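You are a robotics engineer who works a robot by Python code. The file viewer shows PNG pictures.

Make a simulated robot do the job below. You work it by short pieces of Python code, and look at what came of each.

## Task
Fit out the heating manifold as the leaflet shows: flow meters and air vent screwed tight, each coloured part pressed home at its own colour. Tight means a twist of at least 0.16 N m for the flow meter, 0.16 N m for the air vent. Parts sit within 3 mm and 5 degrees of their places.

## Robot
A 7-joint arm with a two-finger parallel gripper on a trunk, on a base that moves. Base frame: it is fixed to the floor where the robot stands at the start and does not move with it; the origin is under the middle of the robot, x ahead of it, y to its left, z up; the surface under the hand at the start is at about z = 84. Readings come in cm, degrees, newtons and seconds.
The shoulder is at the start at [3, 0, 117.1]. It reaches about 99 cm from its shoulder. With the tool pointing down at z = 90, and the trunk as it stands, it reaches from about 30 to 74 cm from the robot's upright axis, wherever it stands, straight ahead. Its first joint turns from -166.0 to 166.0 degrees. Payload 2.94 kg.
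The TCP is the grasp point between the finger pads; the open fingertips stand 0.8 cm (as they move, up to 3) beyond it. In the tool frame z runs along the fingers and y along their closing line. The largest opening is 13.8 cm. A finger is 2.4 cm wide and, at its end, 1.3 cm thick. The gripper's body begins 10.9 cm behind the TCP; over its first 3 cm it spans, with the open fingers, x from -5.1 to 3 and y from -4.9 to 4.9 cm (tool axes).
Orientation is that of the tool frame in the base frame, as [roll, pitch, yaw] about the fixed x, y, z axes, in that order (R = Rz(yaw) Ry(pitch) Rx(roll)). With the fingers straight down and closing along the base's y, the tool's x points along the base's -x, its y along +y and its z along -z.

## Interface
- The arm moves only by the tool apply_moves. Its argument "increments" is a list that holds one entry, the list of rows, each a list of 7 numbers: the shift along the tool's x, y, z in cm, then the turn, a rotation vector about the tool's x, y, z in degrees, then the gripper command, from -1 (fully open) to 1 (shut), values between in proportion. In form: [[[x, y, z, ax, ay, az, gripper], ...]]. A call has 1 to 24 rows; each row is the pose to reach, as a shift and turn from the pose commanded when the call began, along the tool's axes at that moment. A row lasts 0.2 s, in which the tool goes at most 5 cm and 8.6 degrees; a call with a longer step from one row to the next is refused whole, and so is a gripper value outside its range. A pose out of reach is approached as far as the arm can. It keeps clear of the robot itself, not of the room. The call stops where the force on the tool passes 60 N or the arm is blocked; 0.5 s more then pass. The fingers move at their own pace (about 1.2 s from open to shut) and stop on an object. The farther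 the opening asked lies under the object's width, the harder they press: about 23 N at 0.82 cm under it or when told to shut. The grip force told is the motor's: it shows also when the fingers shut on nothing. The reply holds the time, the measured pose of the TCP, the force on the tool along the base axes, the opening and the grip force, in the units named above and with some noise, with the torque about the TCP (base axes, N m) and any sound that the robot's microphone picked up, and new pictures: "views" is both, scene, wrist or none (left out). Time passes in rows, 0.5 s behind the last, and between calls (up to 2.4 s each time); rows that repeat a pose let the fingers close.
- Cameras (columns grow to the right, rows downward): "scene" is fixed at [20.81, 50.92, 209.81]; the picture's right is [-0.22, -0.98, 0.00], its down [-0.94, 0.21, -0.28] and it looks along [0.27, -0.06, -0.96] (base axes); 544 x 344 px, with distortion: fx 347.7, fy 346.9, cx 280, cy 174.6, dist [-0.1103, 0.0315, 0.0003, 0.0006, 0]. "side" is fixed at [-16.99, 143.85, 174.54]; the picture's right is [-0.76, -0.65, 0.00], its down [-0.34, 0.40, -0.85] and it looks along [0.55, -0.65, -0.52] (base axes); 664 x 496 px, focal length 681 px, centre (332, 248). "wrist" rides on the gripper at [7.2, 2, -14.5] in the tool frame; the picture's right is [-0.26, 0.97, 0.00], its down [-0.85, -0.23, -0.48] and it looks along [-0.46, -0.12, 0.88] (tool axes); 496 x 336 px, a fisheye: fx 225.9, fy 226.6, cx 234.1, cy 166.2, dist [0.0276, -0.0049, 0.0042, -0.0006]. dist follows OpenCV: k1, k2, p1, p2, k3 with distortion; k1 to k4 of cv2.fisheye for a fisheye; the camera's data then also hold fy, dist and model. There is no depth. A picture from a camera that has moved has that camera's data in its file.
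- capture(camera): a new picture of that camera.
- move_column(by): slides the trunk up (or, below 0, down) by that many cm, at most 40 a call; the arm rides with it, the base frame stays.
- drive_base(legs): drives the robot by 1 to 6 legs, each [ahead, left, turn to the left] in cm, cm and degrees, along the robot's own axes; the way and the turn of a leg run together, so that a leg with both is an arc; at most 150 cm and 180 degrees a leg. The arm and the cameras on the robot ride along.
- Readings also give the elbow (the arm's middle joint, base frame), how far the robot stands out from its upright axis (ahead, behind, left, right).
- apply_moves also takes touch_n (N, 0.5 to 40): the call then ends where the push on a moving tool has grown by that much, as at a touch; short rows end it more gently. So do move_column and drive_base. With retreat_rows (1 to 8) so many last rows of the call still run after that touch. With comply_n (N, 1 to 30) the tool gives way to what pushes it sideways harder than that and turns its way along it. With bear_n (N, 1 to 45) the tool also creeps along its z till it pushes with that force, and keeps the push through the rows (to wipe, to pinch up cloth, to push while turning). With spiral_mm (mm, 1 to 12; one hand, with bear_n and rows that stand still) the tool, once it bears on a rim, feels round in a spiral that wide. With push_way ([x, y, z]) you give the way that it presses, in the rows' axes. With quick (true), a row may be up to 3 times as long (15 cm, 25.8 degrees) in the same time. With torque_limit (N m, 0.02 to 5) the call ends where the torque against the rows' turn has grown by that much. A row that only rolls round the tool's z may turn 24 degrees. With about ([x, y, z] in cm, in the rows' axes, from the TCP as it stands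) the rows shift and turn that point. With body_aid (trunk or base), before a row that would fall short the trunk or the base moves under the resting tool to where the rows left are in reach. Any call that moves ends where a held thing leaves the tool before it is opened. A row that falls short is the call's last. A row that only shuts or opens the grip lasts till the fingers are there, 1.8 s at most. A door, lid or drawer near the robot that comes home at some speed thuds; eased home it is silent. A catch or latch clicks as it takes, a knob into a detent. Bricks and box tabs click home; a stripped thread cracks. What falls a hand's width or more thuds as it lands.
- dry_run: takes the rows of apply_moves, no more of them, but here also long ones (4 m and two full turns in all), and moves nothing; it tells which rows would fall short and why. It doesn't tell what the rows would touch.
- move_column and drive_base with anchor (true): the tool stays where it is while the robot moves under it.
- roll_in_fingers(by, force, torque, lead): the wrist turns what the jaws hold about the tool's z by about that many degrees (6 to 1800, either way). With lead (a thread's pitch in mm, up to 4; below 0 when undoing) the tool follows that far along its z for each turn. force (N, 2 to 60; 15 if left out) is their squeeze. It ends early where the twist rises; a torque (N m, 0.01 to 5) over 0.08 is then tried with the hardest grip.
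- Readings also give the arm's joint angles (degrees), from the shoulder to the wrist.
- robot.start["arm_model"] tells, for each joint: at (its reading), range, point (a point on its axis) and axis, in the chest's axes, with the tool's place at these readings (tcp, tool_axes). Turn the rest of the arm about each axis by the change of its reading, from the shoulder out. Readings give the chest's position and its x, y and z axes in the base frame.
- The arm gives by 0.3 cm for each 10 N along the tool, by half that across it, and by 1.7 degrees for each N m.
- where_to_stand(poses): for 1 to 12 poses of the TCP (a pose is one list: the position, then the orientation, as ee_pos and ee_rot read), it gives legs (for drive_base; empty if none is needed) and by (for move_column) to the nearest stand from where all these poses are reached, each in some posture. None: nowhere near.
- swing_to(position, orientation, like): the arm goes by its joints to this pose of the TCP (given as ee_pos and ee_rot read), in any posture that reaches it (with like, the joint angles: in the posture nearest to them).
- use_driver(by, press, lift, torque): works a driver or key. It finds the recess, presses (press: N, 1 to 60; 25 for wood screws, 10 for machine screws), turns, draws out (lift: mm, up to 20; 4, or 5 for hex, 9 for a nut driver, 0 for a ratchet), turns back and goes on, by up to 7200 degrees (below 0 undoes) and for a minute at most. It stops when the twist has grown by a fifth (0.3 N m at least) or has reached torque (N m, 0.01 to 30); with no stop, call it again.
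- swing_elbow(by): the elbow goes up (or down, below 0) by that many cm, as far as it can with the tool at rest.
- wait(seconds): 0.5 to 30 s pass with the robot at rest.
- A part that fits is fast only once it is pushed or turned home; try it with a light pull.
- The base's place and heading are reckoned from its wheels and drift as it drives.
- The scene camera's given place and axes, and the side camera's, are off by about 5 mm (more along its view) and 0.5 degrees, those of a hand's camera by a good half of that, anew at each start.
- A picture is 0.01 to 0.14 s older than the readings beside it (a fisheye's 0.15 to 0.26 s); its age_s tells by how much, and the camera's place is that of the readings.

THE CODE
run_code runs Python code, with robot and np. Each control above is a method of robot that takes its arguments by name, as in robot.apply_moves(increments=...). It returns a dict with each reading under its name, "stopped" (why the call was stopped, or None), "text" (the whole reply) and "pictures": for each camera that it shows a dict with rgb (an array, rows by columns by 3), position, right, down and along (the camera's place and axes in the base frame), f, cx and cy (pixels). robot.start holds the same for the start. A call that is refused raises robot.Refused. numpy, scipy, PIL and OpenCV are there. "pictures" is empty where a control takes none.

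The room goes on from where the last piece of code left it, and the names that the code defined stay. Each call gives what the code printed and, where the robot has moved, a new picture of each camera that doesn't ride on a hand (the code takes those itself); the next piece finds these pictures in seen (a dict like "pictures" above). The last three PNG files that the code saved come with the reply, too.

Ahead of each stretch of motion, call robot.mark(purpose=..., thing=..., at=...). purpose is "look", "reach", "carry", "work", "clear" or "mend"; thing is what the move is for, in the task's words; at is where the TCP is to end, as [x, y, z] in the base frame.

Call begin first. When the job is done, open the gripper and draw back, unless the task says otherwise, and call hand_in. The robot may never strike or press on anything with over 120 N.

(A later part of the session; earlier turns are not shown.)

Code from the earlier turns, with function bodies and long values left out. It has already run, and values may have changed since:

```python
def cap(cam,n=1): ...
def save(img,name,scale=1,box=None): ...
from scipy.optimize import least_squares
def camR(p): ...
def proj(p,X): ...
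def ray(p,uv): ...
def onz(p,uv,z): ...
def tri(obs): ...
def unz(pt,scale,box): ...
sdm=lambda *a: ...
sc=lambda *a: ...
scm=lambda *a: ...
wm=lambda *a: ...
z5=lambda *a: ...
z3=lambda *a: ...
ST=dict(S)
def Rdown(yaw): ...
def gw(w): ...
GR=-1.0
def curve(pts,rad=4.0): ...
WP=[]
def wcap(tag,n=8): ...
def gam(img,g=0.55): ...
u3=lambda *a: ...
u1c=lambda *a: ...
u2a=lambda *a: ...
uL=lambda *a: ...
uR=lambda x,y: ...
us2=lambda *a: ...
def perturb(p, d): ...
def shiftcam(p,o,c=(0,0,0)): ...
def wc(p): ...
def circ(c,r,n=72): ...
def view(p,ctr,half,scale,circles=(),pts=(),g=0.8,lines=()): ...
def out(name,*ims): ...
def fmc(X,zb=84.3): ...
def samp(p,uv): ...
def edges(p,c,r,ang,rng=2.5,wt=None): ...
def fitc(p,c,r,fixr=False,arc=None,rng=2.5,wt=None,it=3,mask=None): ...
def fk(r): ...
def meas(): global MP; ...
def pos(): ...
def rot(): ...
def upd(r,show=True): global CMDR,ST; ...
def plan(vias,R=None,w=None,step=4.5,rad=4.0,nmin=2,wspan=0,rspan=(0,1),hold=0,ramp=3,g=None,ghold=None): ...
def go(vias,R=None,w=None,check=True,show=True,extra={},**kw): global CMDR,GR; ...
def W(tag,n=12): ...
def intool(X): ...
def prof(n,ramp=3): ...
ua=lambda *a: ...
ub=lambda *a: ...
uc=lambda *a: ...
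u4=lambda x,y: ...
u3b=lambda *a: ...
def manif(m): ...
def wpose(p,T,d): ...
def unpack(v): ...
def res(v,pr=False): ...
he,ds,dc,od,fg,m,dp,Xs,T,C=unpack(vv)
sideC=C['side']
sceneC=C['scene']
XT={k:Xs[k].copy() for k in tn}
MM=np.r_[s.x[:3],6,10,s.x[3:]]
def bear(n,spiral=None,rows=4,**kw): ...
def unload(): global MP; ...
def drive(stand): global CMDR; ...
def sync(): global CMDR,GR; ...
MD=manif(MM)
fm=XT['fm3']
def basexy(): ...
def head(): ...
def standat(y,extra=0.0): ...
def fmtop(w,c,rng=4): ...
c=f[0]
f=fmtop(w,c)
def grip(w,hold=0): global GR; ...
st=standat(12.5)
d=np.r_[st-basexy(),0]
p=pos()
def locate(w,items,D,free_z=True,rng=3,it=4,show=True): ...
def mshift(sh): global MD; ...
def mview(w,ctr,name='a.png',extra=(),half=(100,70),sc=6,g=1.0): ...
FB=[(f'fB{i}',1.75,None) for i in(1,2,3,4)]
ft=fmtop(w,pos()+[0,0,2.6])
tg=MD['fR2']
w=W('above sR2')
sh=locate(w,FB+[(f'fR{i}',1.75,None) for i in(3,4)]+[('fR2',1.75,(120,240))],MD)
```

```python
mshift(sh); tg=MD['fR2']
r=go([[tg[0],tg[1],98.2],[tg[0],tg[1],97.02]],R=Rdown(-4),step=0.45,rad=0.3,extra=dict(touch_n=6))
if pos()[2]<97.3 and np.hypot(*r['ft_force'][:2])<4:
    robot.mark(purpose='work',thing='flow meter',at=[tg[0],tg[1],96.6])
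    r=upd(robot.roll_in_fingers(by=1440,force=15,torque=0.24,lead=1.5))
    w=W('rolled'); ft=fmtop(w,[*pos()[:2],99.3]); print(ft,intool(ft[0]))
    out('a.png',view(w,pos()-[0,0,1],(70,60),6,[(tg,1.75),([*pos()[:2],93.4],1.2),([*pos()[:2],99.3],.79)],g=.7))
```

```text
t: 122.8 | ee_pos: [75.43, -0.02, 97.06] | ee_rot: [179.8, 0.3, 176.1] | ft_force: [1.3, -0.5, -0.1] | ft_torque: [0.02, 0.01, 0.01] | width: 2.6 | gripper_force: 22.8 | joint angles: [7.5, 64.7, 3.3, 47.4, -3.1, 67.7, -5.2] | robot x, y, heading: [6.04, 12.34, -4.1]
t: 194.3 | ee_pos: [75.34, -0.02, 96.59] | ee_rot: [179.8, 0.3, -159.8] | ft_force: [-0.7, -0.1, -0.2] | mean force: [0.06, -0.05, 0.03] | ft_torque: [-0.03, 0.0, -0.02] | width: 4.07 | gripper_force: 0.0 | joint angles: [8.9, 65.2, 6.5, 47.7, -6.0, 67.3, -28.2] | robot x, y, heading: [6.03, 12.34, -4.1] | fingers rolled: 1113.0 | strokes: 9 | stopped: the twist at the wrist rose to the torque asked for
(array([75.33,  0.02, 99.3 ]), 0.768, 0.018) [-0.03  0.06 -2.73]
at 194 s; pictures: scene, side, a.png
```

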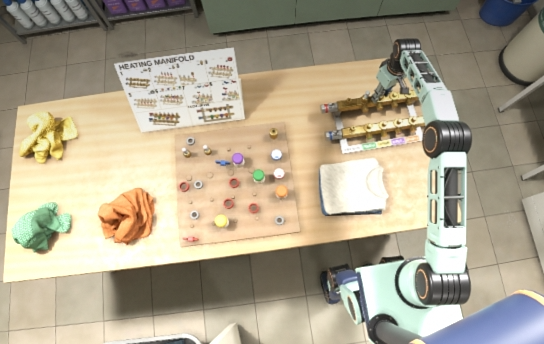

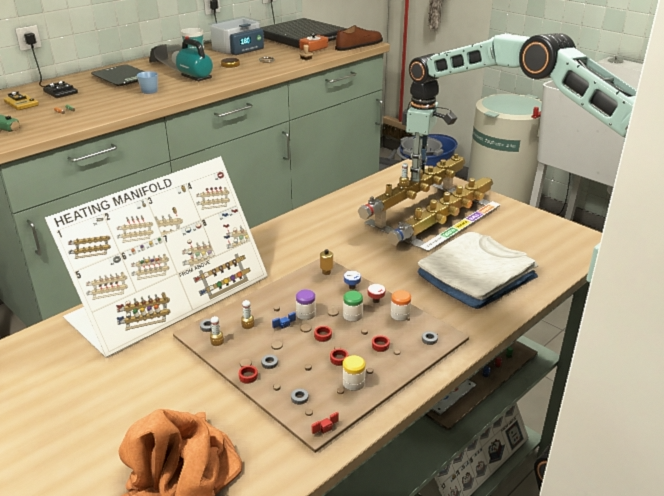

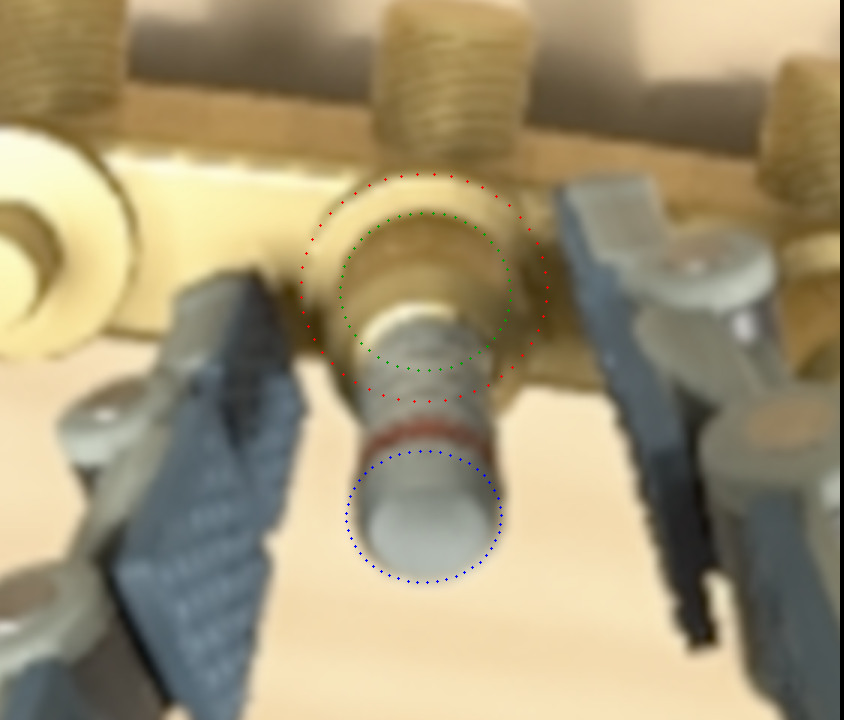

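```python
def pick_meter(key,sy):
    global st
    sync(); fm=XT[key]; st=standat(sy); d=np.r_[st-basexy(),0]; p=pos(); h=np.array([fm[0],fm[1],97.5])-d
    robot.mark(purpose='clear',thing='flow meter',at=[p[0],p[1],104.5])
    go([[p[0],p[1],105],[(p[0]+h[0])/2,max(22,h[1]-14),105],h],R=Rdown(-4),w=4.2,rad=3.5,rspan=(0.1,1))
    robot.mark(purpose='reach',thing='flow meter',at=[fm[0],fm[1],88.05])
    r=drive(st)
    if r['stopped']: return False
    w=W('hover '+key); f=fmtop(w,[fm[0],fm[1],90.6],rng=6); print(f,pos()); c=f[0]
    im=view(w,c,(70,60),5,[(c,f[1])])
    if abs(f[1]-.79)>0.06 or f[2]>0.03: out('a.png',im); return False
    go([[c[0],c[1],94],[c[0],c[1],88.05]],R=Rdown(-4),step=2.2,rad=2,extra={})
    w=W('at '+key); f=fmtop(w,c); o=intool(f[0]); print(f,o)
    out('a.png',im,view(w,pos()-[0,0,1],(70,60),5,[([*pos()[:2],90.6],0.79),([*pos()[:2],86.4],1.35),(f[0],f[1])]))
    if abs(o[0])>0.13 or abs(o[1])>0.2: go([[f[0][0],f[0][1],88.05]],R=Rdown(-4),nmin=1,ghold=1.6)
    else: grip(1.6)
    return True
print(pick_meter('fm2',38.5))
```

```text
t: 197.5 | ee_pos: [69.2, 42.31, 97.71] | ee_rot: [179.8, -0.1, 176.1] | ft_force: [0.0, 0.2, -0.8] | ft_torque: [0.02, -0.01, -0.04] | width: 4.14 | gripper_force: 0.2 | joint angles: [-29.7, 63.8, 2.4, 48.5, -2.2, 67.7, 31.2] | robot x, y, heading: [6.03, 12.34, -4.1]
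t: 200.3 | ee_pos: [71.49, 67.77, 97.63] | ee_rot: [179.9, -0.1, 175.9] | ft_force: [0.5, 0.0, -0.4] | ft_torque: [-0.02, 0.02, -0.02] | width: 4.14 | gripper_force: 0.0 | joint angles: [-29.7, 63.8, 2.4, 48.5, -2.2, 67.7, 31.2] | robot x, y, heading: [8.2, 37.89, -4.3]
(array([71.43, 68.2 , 90.6 ]), 0.807, 0.008) [71.47 67.77 97.56]
t: 202.0 | ee_pos: [71.39, 68.18, 88.07] | ee_rot: [179.8, -0.1, 175.9] | ft_force: [-1.3, -0.8, 0.5] | ft_torque: [-0.02, 0.02, 0.02] | width: 4.14 | gripper_force: 0.0 | joint angles: [-30.2, 72.9, 2.2, 46.4, -2.2, 60.7, 31.5] | robot x, y, heading: [8.2, 37.88, -4.3]
(array([71.36, 68.13, 90.6 ]), 0.78, 0.014) [-0.01 -0.09 -2.6 ]
t: 202.7 | ee_pos: [71.4, 68.17, 88.07] | ee_rot: [179.8, -0.1, 175.9] | ft_force: [-0.5, 0.0, 0.5] | mean force: [0.05, -0.1, 0.09] | ft_torque: [-0.01, -0.02, -0.01] | width: 2.65 | gripper_force: 22.7 | joint angles: [-30.2, 72.9, 2.2, 46.4, -2.2, 60.7, 31.5] | robot x, y, heading: [8.2, 37.88, -4.3]
True
at 203 s; pictures: scene, side, a.png
```

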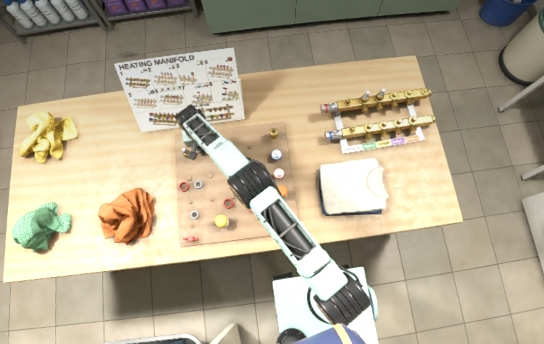

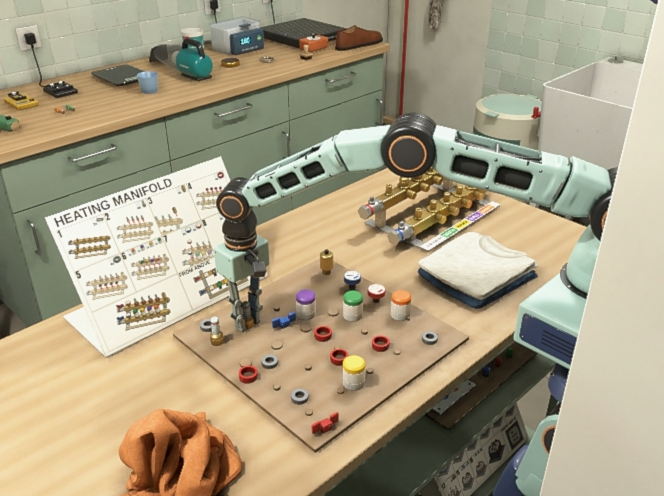

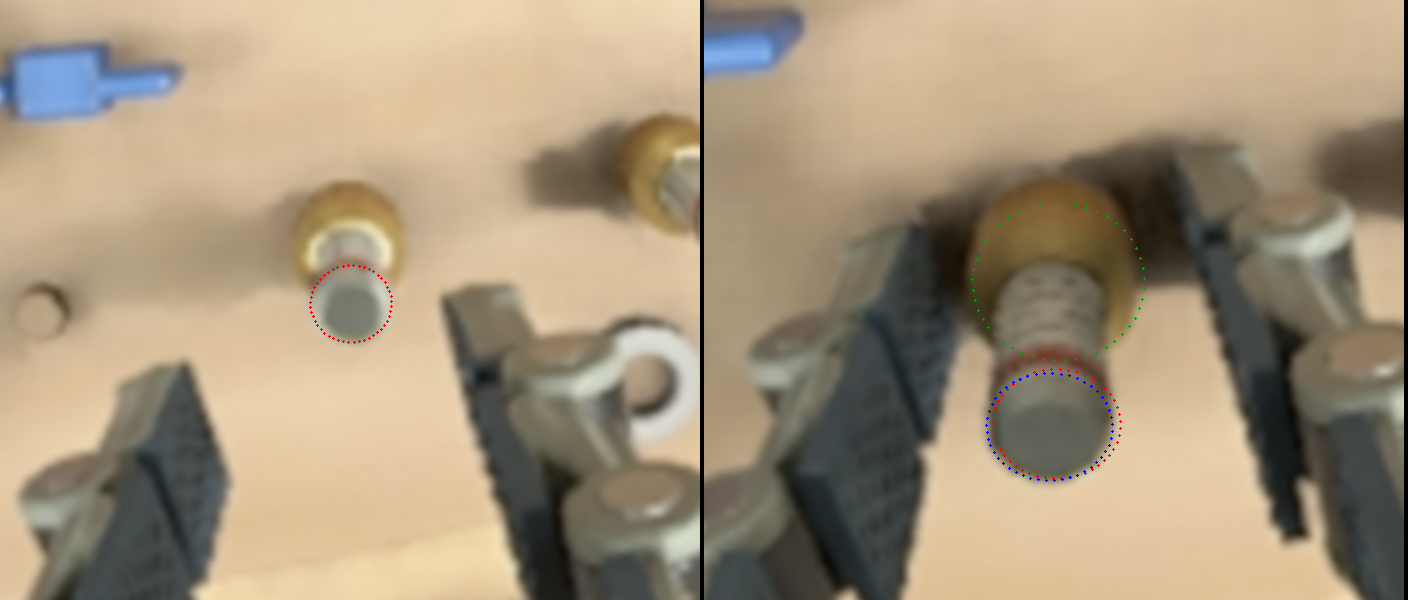

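```python
def carry_meter(i,st):
    tg=MD[f'fR{i}']; d=np.r_[st-basexy(),0]; p=pos(); h=np.array([tg[0],tg[1],105.3])-d
    robot.mark(purpose='carry',thing='flow meter',at=[tg[0],tg[1],97.05])
    go([[p[0],p[1],99],[p[0]+2,p[1]-14,105.3],h],R=Rdown(-4),rad=7)
    r=drive(st); print(basexy(),head())
    if r['stopped']: return False
    w=W(f'hover sR{i}'); sh=locate(w,FB+[(f'fR{j}',1.75,None) for j in range(i,5)],MD,rng=5); mshift(sh); tg=MD[f'fR{i}']
    ft=fmtop(w,pos()+[0,0,2.6]); print(ft,intool(ft[0]))
    if abs(sh[2])>0.4: mview(w,tg+[-3,0,0]); return False
    go([[tg[0],tg[1],102],[tg[0],tg[1],98.7]],R=Rdown(-4),step=2,rad=1.5)
    w=W(f'above sR{i}'); sh=locate(w,FB+[(f'fR{j}',1.75,None) for j in range(i+1,5)]+[(f'fR{i}',1.75,(120,240))],MD); mshift(sh); print(pos(),MD[f'fR{i}'])
    mview(w,MD[f'fR{i}']+[-3,0,0]); return True
print(carry_meter(3,standat(6)))
```

```text
t: 206.4 | ee_pos: [78.1, 26.1, 105.38] | ee_rot: [179.8, -0.1, 175.9] | ft_force: [0.4, 0.8, -1.2] | ft_torque: [0.02, -0.03, -0.01] | width: 2.65 | gripper_force: 22.8 | joint angles: [6.0, 61.4, 1.3, 40.5, -1.0, 78.3, -5.6] | robot x, y, heading: [8.2, 37.88, -4.3]
t: 209.6 | ee_pos: [75.36, -5.8, 105.17] | ee_rot: [179.8, -0.1, 176.2] | ft_force: [-0.1, -0.6, -0.6] | ft_torque: [0.04, 0.02, -0.02] | width: 2.65 | gripper_force: 22.9 | joint angles: [6.1, 61.4, 1.3, 40.5, -1.0, 78.2, -5.7] | robot x, y, heading: [5.13, 6.14, -4.2]
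[5.38 6.2 ] -4.284011119717693
shift [ 0.08 -0.68  0.06] dr -0.0 n 265 med 0.04
(array([ 75.54,  -5.82, 107.79]), 0.78, 0.007) [-0.13  0.07 -2.6 ]
t: 211.2 | ee_pos: [75.07, -6.59, 98.7] | ee_rot: [179.9, 0.0, 176.1] | ft_force: [-0.8, -0.1, -0.2] | ft_torque: [-0.02, -0.02, -0.01] | width: 2.65 | gripper_force: 22.6 | joint angles: [6.8, 64.5, 1.2, 45.2, -1.0, 70.4, -6.4] | robot x, y, heading: [5.13, 6.17, -4.2]
shift [ 0.08  0.47 -0.17] dr 0.002 n 218 med 0.029
[75.15 -6.59 98.63] [75.25 -6.25 93.24]
True
at 211 s; pictures: scene, side, a.png
```

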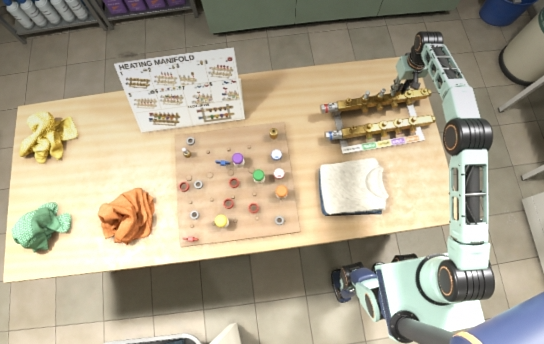

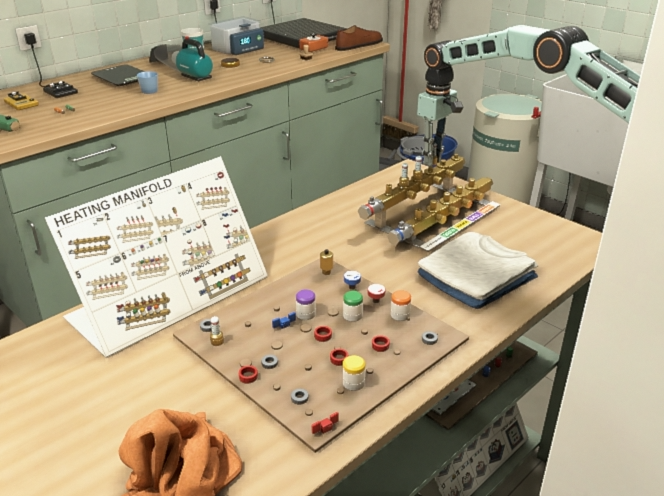

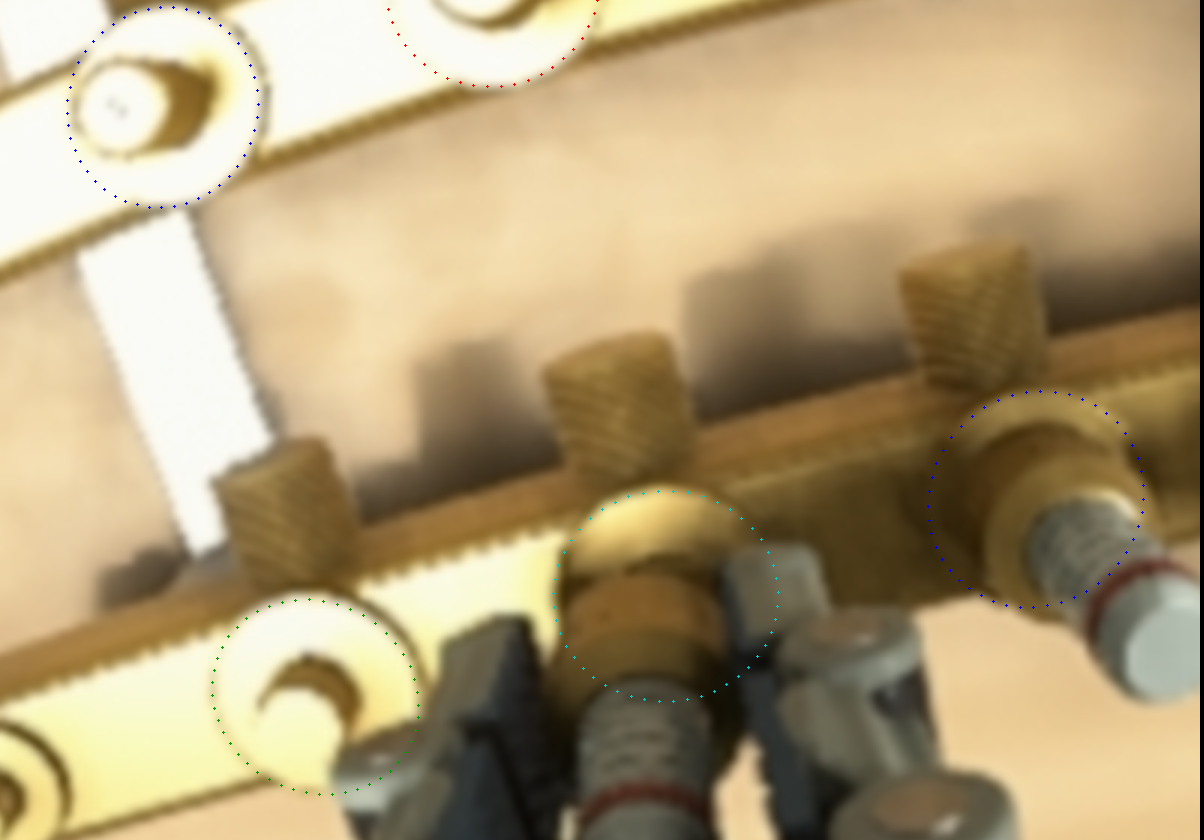

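```python
def screw_meter(i):
    tg=MD[f'fR{i}']
    r=go([[tg[0],tg[1],98.4],[tg[0],tg[1],97.02]],R=Rdown(-4),step=0.45,rad=0.2,extra=dict(touch_n=6))
    if pos()[2]<97.3 and np.hypot(*r['ft_force'][:2])<4:
        robot.mark(purpose='work',thing='flow meter',at=[tg[0],tg[1],96.6])
        r=upd(robot.roll_in_fingers(by=1440,force=15,torque=0.24,lead=1.5))
    w=W('rolled'); ft=fmtop(w,[*pos()[:2],99.3]); print(ft,intool(ft[0]))
    out('a.png',view(w,pos()-[0,0,1],(70,60),6,[(tg,1.75),([*pos()[:2],93.4],1.2),([*pos()[:2],99.3],.79)],g=.7))
screw_meter(3)
```

```text
t: 212.9 | ee_pos: [75.19, -6.27, 97.11] | ee_rot: [180.0, -0.2, 176.1] | ft_force: [-0.2, -1.4, -3.0] | ft_torque: [-0.06, 0.06, 0.01] | width: 2.65 | gripper_force: 23.2 | joint angles: [6.4, 65.8, 1.2, 45.3, -1.1, 69.1, -6.0] | robot x, y, heading: [5.13, 6.17, -4.2]
t: 284.1 | ee_pos: [75.19, -6.39, 96.6] | ee_rot: [-180.0, -0.4, -174.8] | ft_force: [-0.6, 0.2, 0.6] | mean force: [-0.02, -0.06, -0.08] | ft_torque: [0.01, 0.02, 0.01] | width: 4.08 | gripper_force: 0.1 | joint angles: [7.0, 66.6, 2.8, 44.6, -2.9, 69.3, -14.3] | robot x, y, heading: [5.13, 6.17, -4.2] | fingers rolled: 1105.0 | strokes: 9 | stopped: the twist at the wrist rose to the torque asked for
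(array([75.19, -6.31, 99.3 ]), 0.781, 0.015) [ 0.03  0.03 -2.68]
at 284 s; pictures: scene, side, a.png
```

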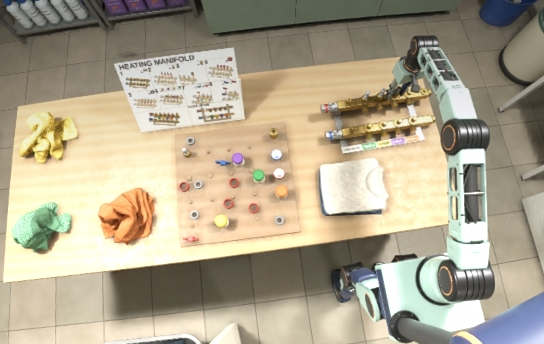

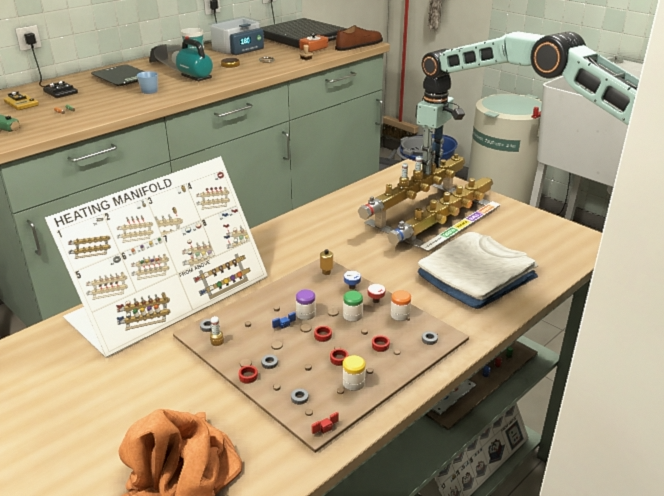

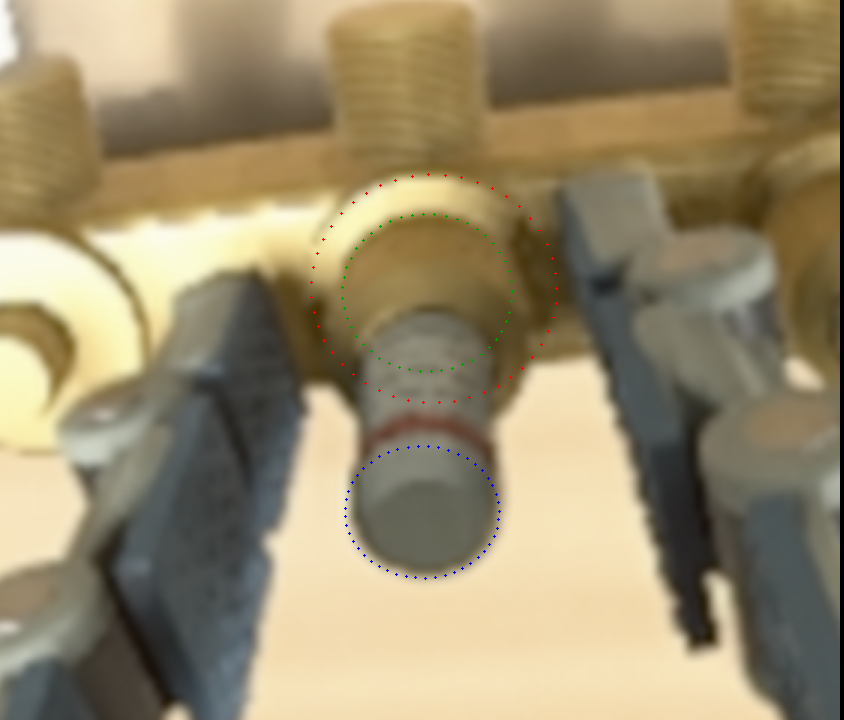

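```python
print(pick_meter('fm1',47))
```

```text
t: 287.5 | ee_pos: [68.71, 35.68, 97.5] | ee_rot: [-180.0, -0.1, 176.1] | ft_force: [0.6, -0.9, -0.6] | ft_torque: [0.0, 0.03, 0.02] | width: 4.17 | gripper_force: 0.0 | joint angles: [-29.7, 63.7, 1.7, 48.7, -1.6, 67.6, 30.8] | robot x, y, heading: [5.13, 6.17, -4.2]
t: 291.7 | ee_pos: [71.99, 76.49, 97.54] | ee_rot: [-180.0, -0.1, 176.2] | ft_force: [-0.4, 0.7, 0.2] | ft_torque: [0.03, 0.01, 0.0] | width: 4.17 | gripper_force: 0.1 | joint angles: [-29.7, 63.8, 1.7, 48.7, -1.6, 67.6, 30.7] | robot x, y, heading: [8.4, 46.4, -4.2]
(array([72.49, 75.72, 90.6 ]), 0.804, 0.007) [71.96 76.44 97.51]
t: 293.5 | ee_pos: [72.6, 75.73, 88.11] | ee_rot: [-180.0, -0.1, 176.2] | ft_force: [-0.5, 0.0, 0.3] | ft_torque: [-0.03, -0.03, 0.02] | width: 4.17 | gripper_force: 0.0 | joint angles: [-29.1, 72.9, 1.6, 46.3, -1.7, 60.9, 29.9] | robot x, y, heading: [8.4, 46.41, -4.2]
(array([72.51, 75.84, 90.6 ]), 0.8, 0.013) [ 0.07  0.11 -2.53]
t: 294.3 | ee_pos: [72.6, 75.75, 88.08] | ee_rot: [179.9, -0.1, 176.2] | ft_force: [-0.9, 0.0, -0.6] | mean force: [-0.08, -0.14, -0.15] | ft_torque: [-0.01, -0.02, 0.01] | width: 2.64 | gripper_force: 22.2 | joint angles: [-29.1, 73.0, 1.6, 46.3, -1.7, 60.8, 29.9] | robot x, y, heading: [8.4, 46.41, -4.2]
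True
at 294 s; pictures: scene, side, a.png
```

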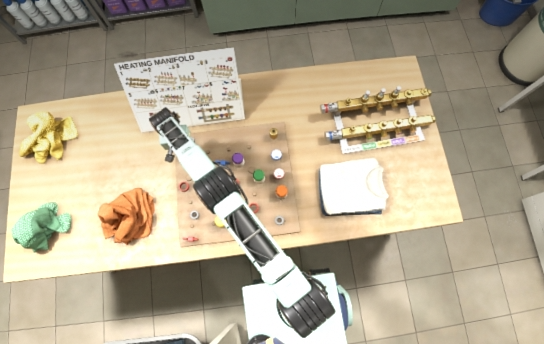

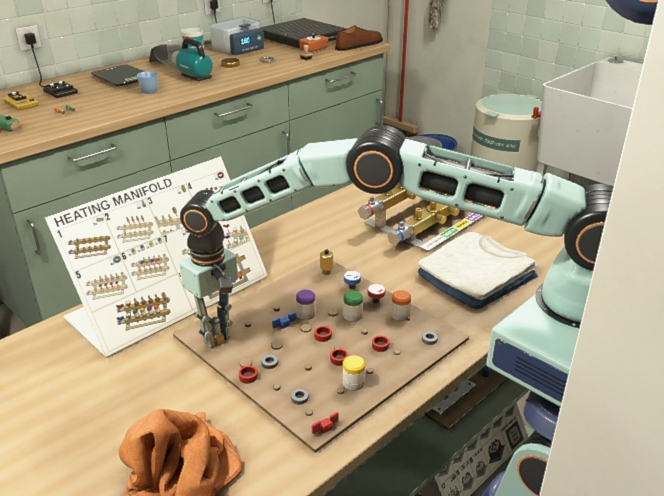

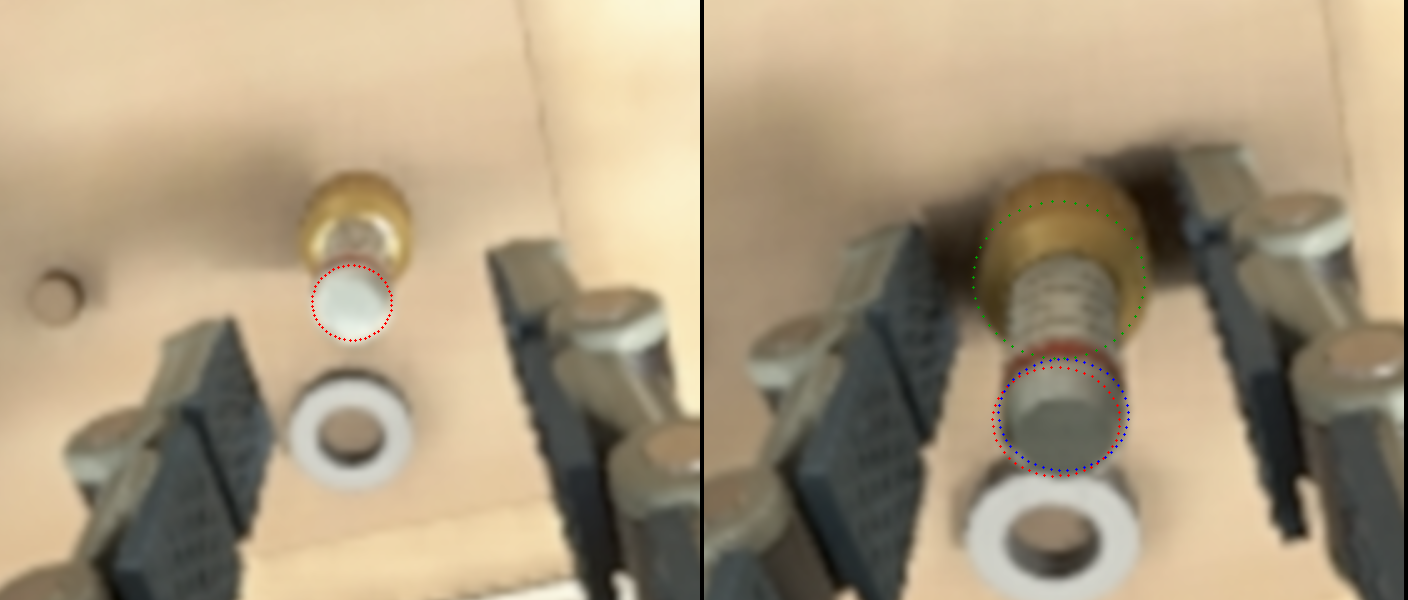

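```python
out('a.png',view(sideC,(555,400),(40,90),7,g=.5),view(sceneC,z5(435,985),(30,20),12,g=.5))
print(onz(sideC,z3(735,965),0),onz(sideC,z3(716,955),0),onz(sceneC,z5(435,985),0),onz(sceneC,z5(420,985),0),onz(sceneC,z5(450,975),0))
```

```text
[ 29.21 -15.85   0.  ] [ 31.39 -15.8    0.  ] [ 27.15 -17.18   0.  ] [ 27.58 -15.36   0.  ] [ 27.89 -19.35   0.  ]
at 294 s; pictures: a.png
```

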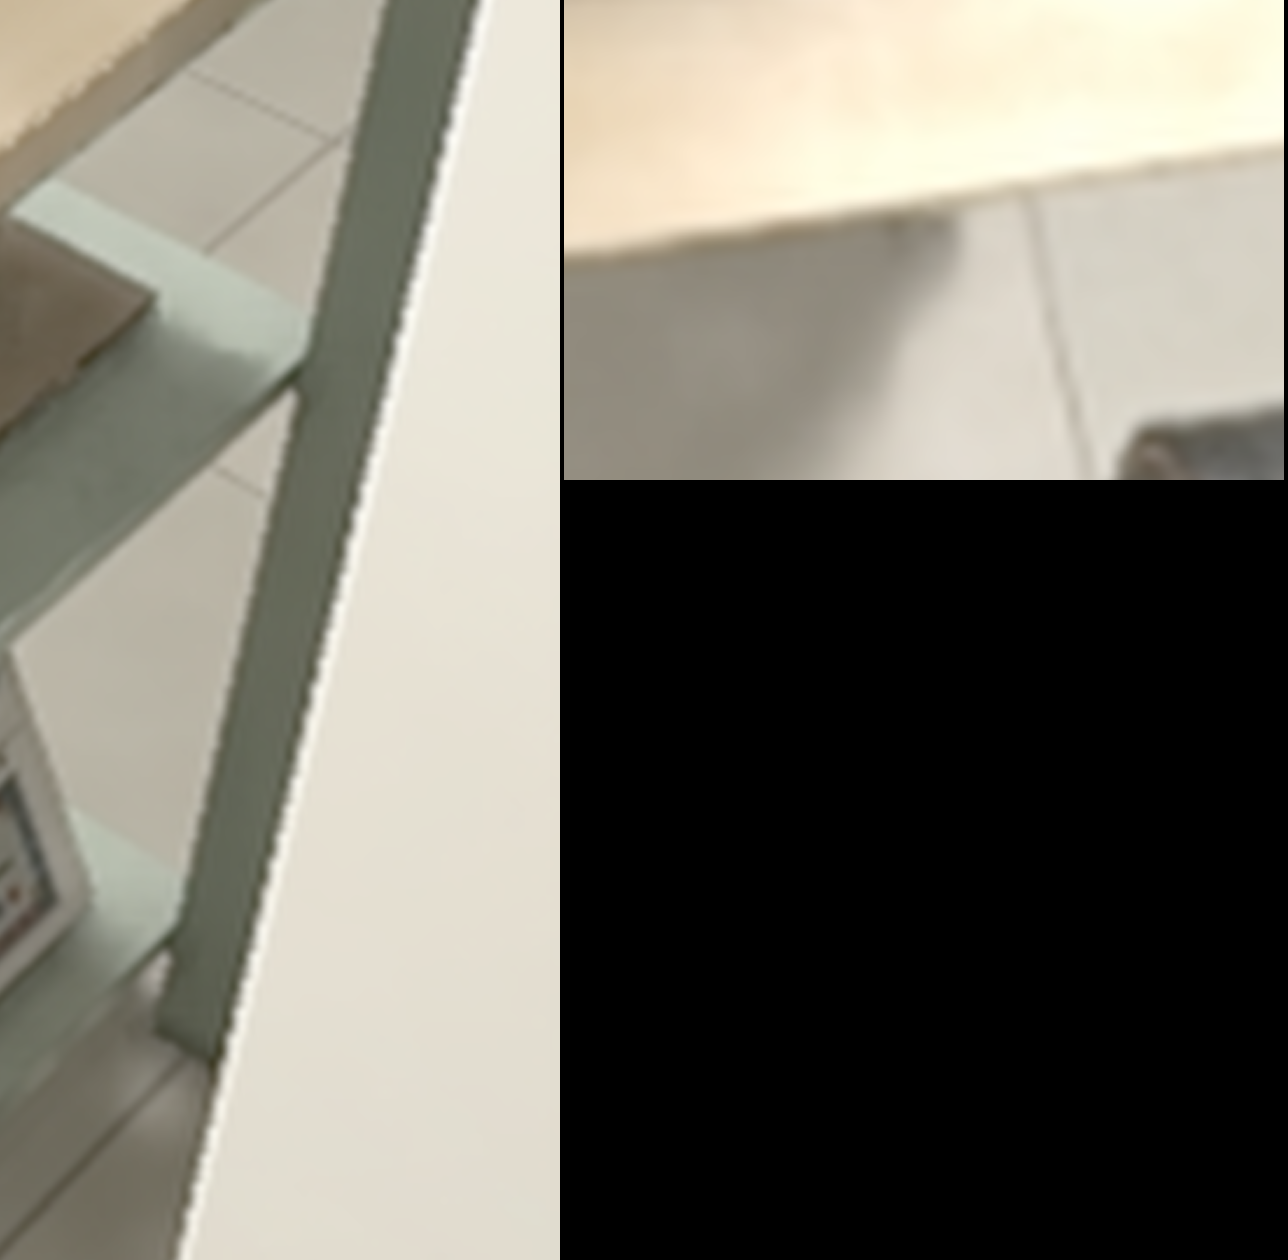

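```python
print(carry_meter(4,np.array([4.8,2.0])))
```

```text
t: 297.7 | ee_pos: [78.45, 32.51, 105.16] | ee_rot: [179.9, -0.1, 176.2] | ft_force: [0.0, -0.7, -0.4] | ft_torque: [-0.02, -0.01, -0.01] | width: 2.64 | gripper_force: 22.6 | joint angles: [8.0, 62.5, 0.7, 38.3, -0.6, 79.4, -8.0] | robot x, y, heading: [8.4, 46.41, -4.2]
t: 302.2 | ee_pos: [75.41, -11.59, 105.3] | ee_rot: [-180.0, -0.1, 176.2] | ft_force: [0.9, -0.4, -1.2] | ft_torque: [0.01, -0.01, 0.02] | width: 2.64 | gripper_force: 23.0 | joint angles: [7.9, 62.5, 0.7, 38.2, -0.6, 79.4, -7.9] | robot x, y, heading: [5.33, 2.89, -4.2]
[5.36 2.82] -4.232162376951939
shift [0.49 0.07 0.05] dr 0.009 n 214 med 0.044
(array([ 75.39, -11.57, 107.88]), 0.769, 0.007) [ 0.01  0.04 -2.6 ]
t: 303.7 | ee_pos: [75.41, -12.14, 98.81] | ee_rot: [-180.0, -0.1, 176.2] | ft_force: [0.3, 0.1, -0.4] | ft_torque: [-0.02, 0.01, -0.04] | width: 2.64 | gripper_force: 23.4 | joint angles: [8.4, 66.3, 0.7, 41.5, -0.6, 72.2, -8.3] | robot x, y, heading: [5.33, 2.87, -4.2]
shift [ 0.01 -0.01  0.01] dr 0.027 n 147 med 0.028
[ 75.43 -12.18  98.72] [ 75.48 -12.19  93.24]
True
at 304 s; pictures: scene, side, a.png
```

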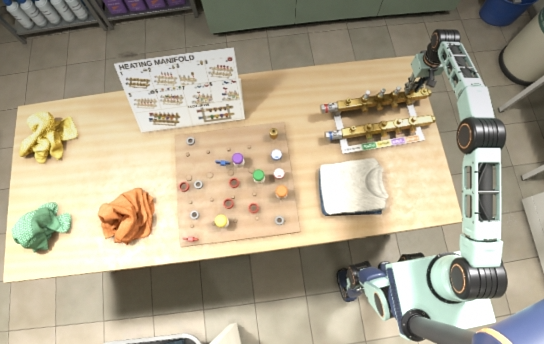

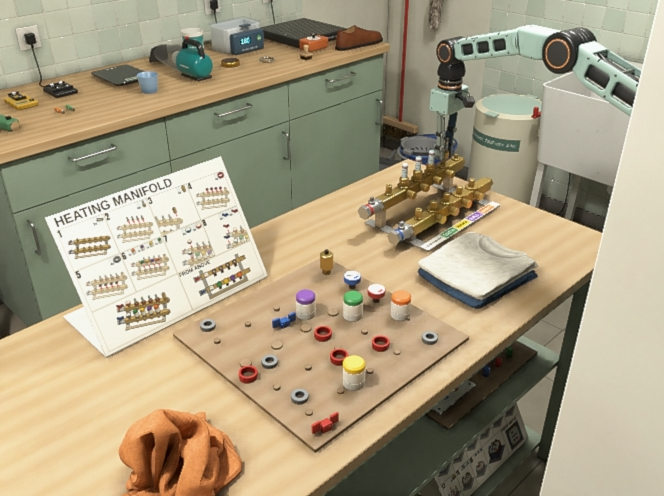

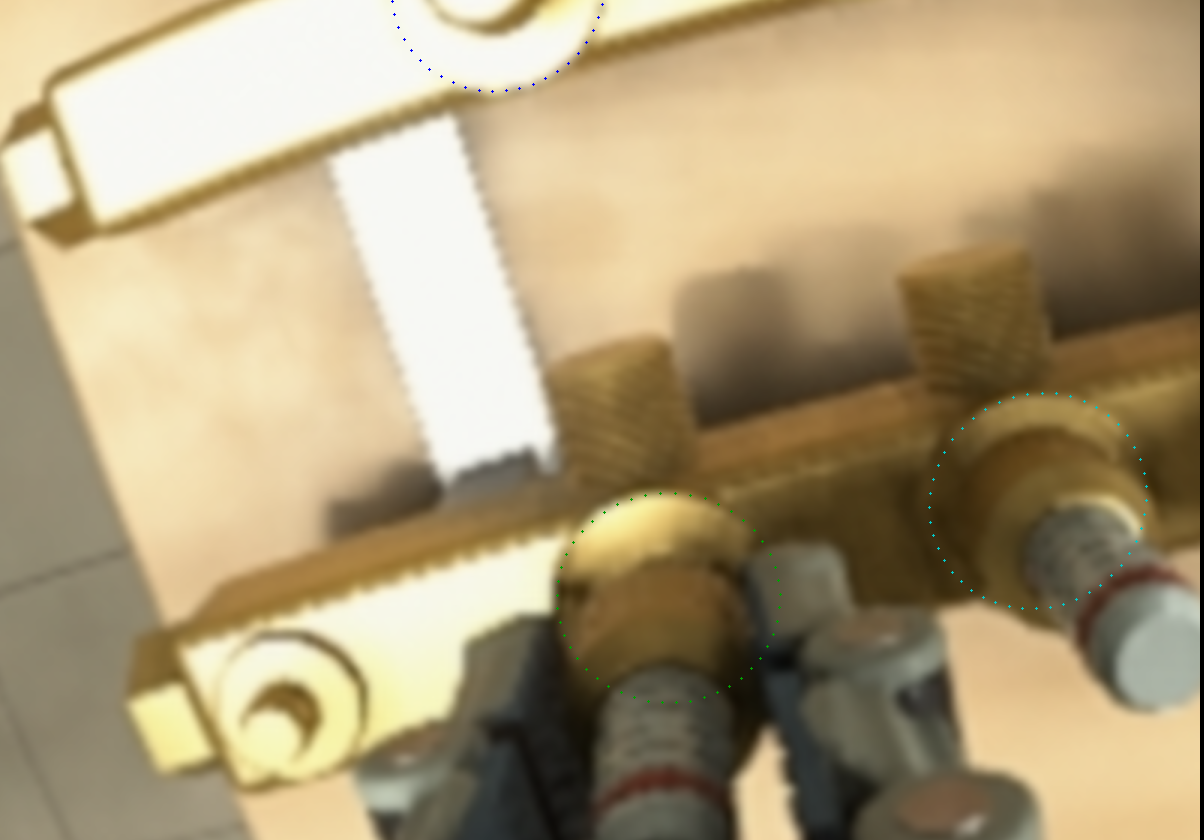

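```python
wa,wb=wc(WP[-2]),wc(WP[-1])
for w in(wa,wb): print(w['tag'],MD['fV'],fitc(w,[*MD['fV'][:2],93.24],1.25,rng=3),fitc(w,[*MD['sV'][:2],94.3],.5,rng=3))
fv=[([*MD['fV'][:2],93.24],1.25),([*MD['fV'][:2],94.3],.5),([*MD['fV'][:2],93.24],.5)]
out('b.png',view(wa,MD['fV'],(25,25),14,fv,g=1.2),view(wb,MD['fV'],(25,25),14,fv,g=1.2))
screw_meter(4)
vc=XT['vent']; cs=[([*vc[:2],90.9],.45),([*vc[:2],90.1],1.45),([*vc[:2],86],1.45),([*vc[:2],84.6],.9)]
out('c.png',view(sideC,vc-[0,0,3],(14,22),16,cs),view(C['w4'],vc-[0,0,3],(35,40),9,cs))
```

```text
hover sR4 [ 75.17 -18.92  93.36] (array([ 75.  , -19.01,  93.24]), 1.454, 0.052) (array([ 75.17, -19.07,  94.3 ]), 0.785, 0.05)
above sR4 [ 75.17 -18.92  93.36] (array([ 75.15, -18.83,  93.24]), 1.265, 0.035) (array([ 75.33, -18.94,  94.3 ]), 0.712, 0.034)
t: 305.6 | ee_pos: [75.48, -12.25, 97.01] | ee_rot: [-180.0, -0.1, 176.2] | ft_force: [-0.7, -0.6, 1.5] | ft_torque: [0.0, 0.0, -0.01] | width: 2.64 | gripper_force: 22.6 | joint angles: [8.4, 67.7, 0.6, 41.4, -0.6, 70.9, -8.4] | robot x, y, heading: [5.33, 2.87, -4.2]
t: 375.4 | ee_pos: [75.38, -12.31, 96.55] | ee_rot: [180.0, -1.1, 156.9] | ft_force: [0.6, -0.1, 0.7] | mean force: [-0.09, 0.32, 0.23] | ft_torque: [0.02, 0.0, 0.0] | width: 4.05 | gripper_force: 0.1 | joint angles: [8.0, 69.2, -1.1, 39.3, 1.3, 72.4, 10.0] | robot x, y, heading: [5.33, 2.87, -4.2] | fingers rolled: 1074.0 | strokes: 9 | stopped: the twist at the wrist rose to the torque asked for
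(array([ 75.31, -12.23,  99.3 ]), 0.768, 0.017) [ 0.09  0.04 -2.77]
at 375 s; pictures: scene, side, b.png, a.png, c.png
```

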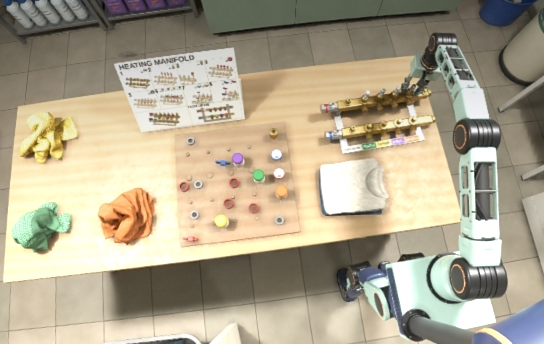

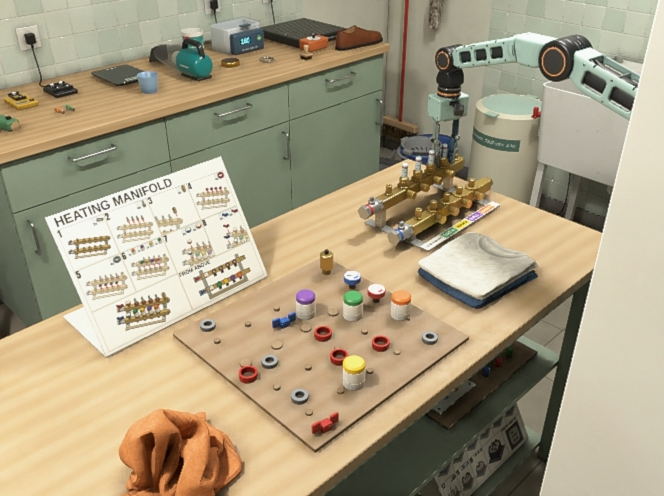

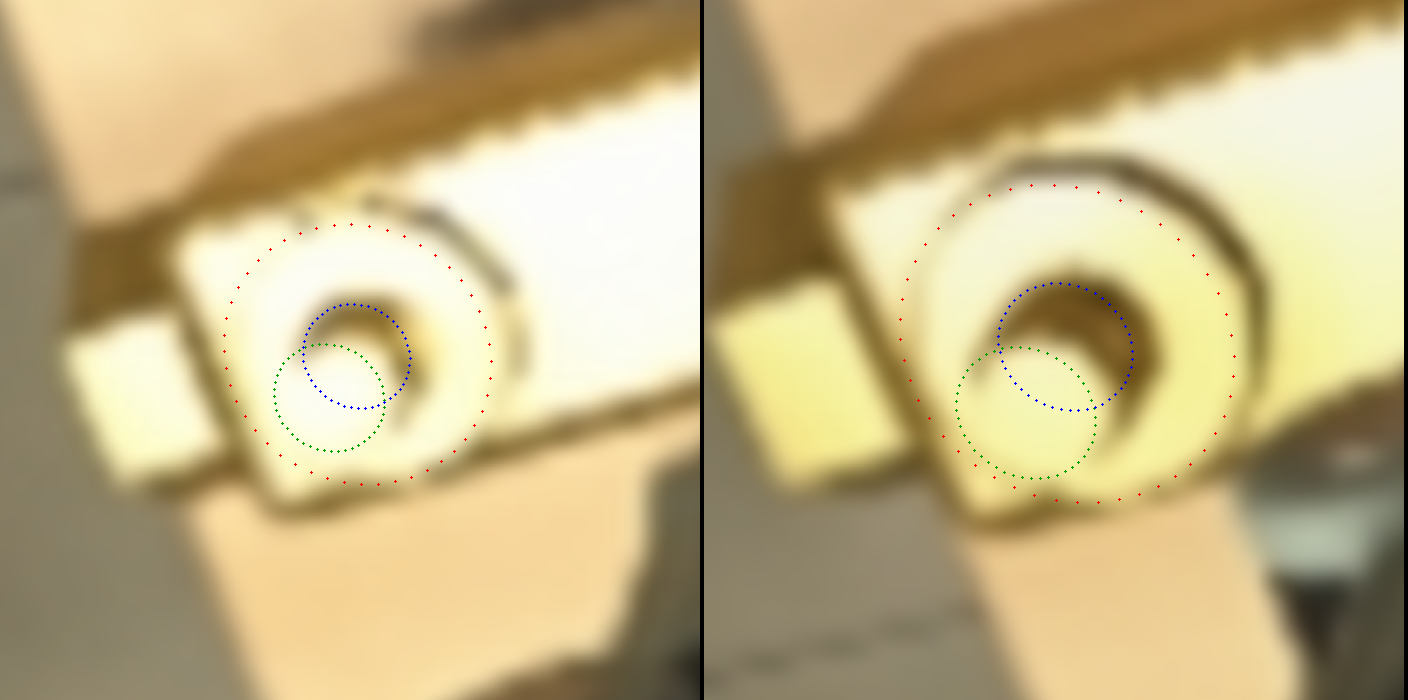

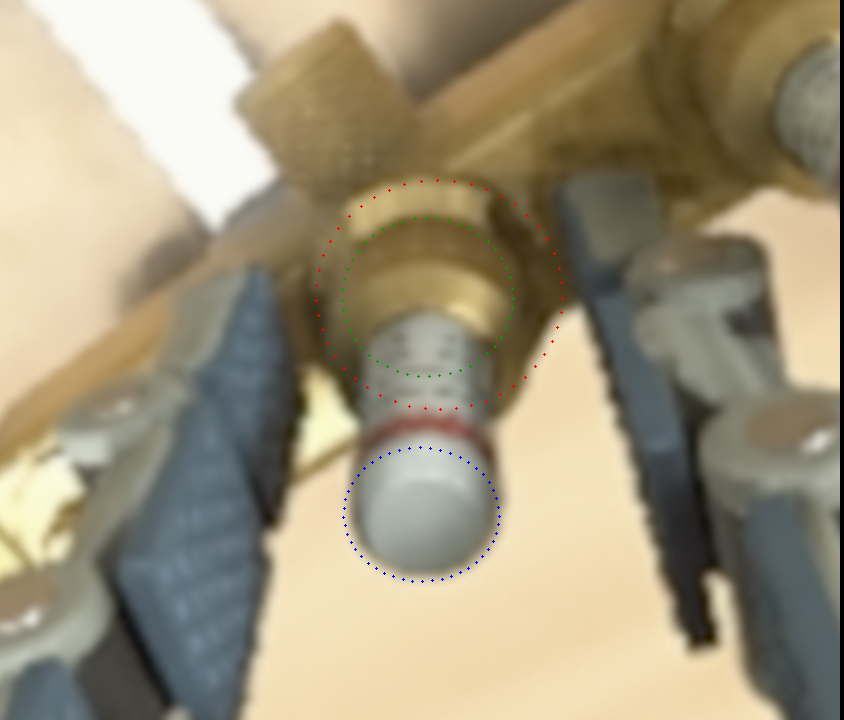

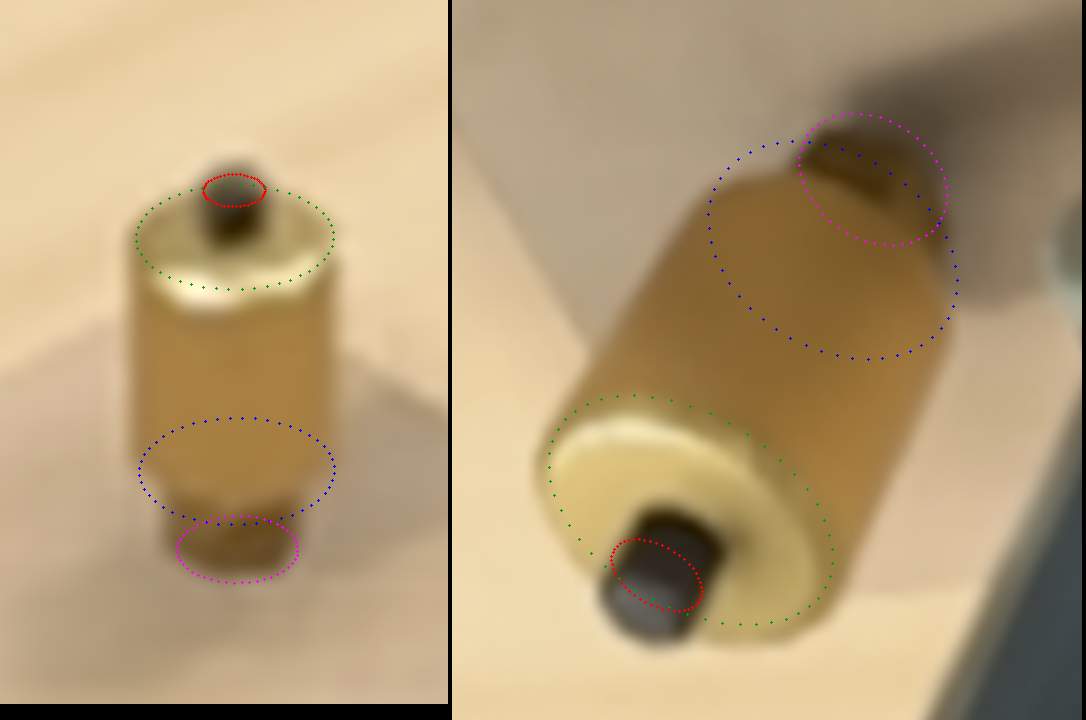

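```python
MM[5]=-24.65; MM[15]=93.26; MD=manif(MM)
OFF=np.array([0.5,-0.4,0])
sync(); vc=XT['vent']+OFF; st=standat(16,0.4); d=np.r_[st-basexy(),0]; p=pos(); h=np.array([vc[0],vc[1],97.8])-d
robot.mark(purpose='clear',thing='flow meter',at=[p[0],p[1],104.5])
go([[p[0],p[1],105],[72.5,14,105],[h[0],h[1]-3,101.5],h],R=Rdown(-4),w=4.6,rad=3.5,rspan=(0.1,1))
robot.mark(purpose='reach',thing='air vent',at=[vc[0],vc[1],90.2])
drive(st); print(basexy())
w=W('hover vent'); f1=fitc(w,[*vc[:2],91.1],.5,arc=(-110,110),rng=6,wt=[1,1,1]); f2=fitc(w,[*f1[0][:2],89.95],1.55,arc=(-110,110),rng=3); print(f1,f2,pos())
out('a.png',view(w,vc,(60,50),9,[f1[:2],f2[:2],([*f2[0][:2],86.4],1.55)]))
```

```text
t: 378.8 | ee_pos: [71.15, 28.57, 97.7] | ee_rot: [179.8, 0.0, 175.9] | ft_force: [-0.5, 0.1, 0.3] | ft_torque: [-0.03, 0.01, 0.01] | width: 4.6 | gripper_force: 0.0 | joint angles: [-25.7, 65.0, 2.6, 45.8, -2.3, 69.2, 27.4] | robot x, y, heading: [5.33, 2.87, -4.2]
t: 380.8 | ee_pos: [72.11, 41.92, 97.79] | ee_rot: [179.8, 0.1, 176.0] | ft_force: [0.5, -0.1, 0.7] | ft_torque: [0.01, -0.01, 0.02] | width: 4.6 | gripper_force: 0.2 | joint angles: [-25.7, 64.9, 2.6, 45.8, -2.3, 69.1, 27.4] | robot x, y, heading: [6.56, 16.18, -4.2]
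[ 6.29 15.92]
(array([72.48, 42.11, 91.1 ]), 0.46, 0.009) (array([72.63, 42.1 , 89.95]), 1.501, 0.022) [72.14 41.89 97.75]
at 381 s; pictures: scene, side, a.png
```

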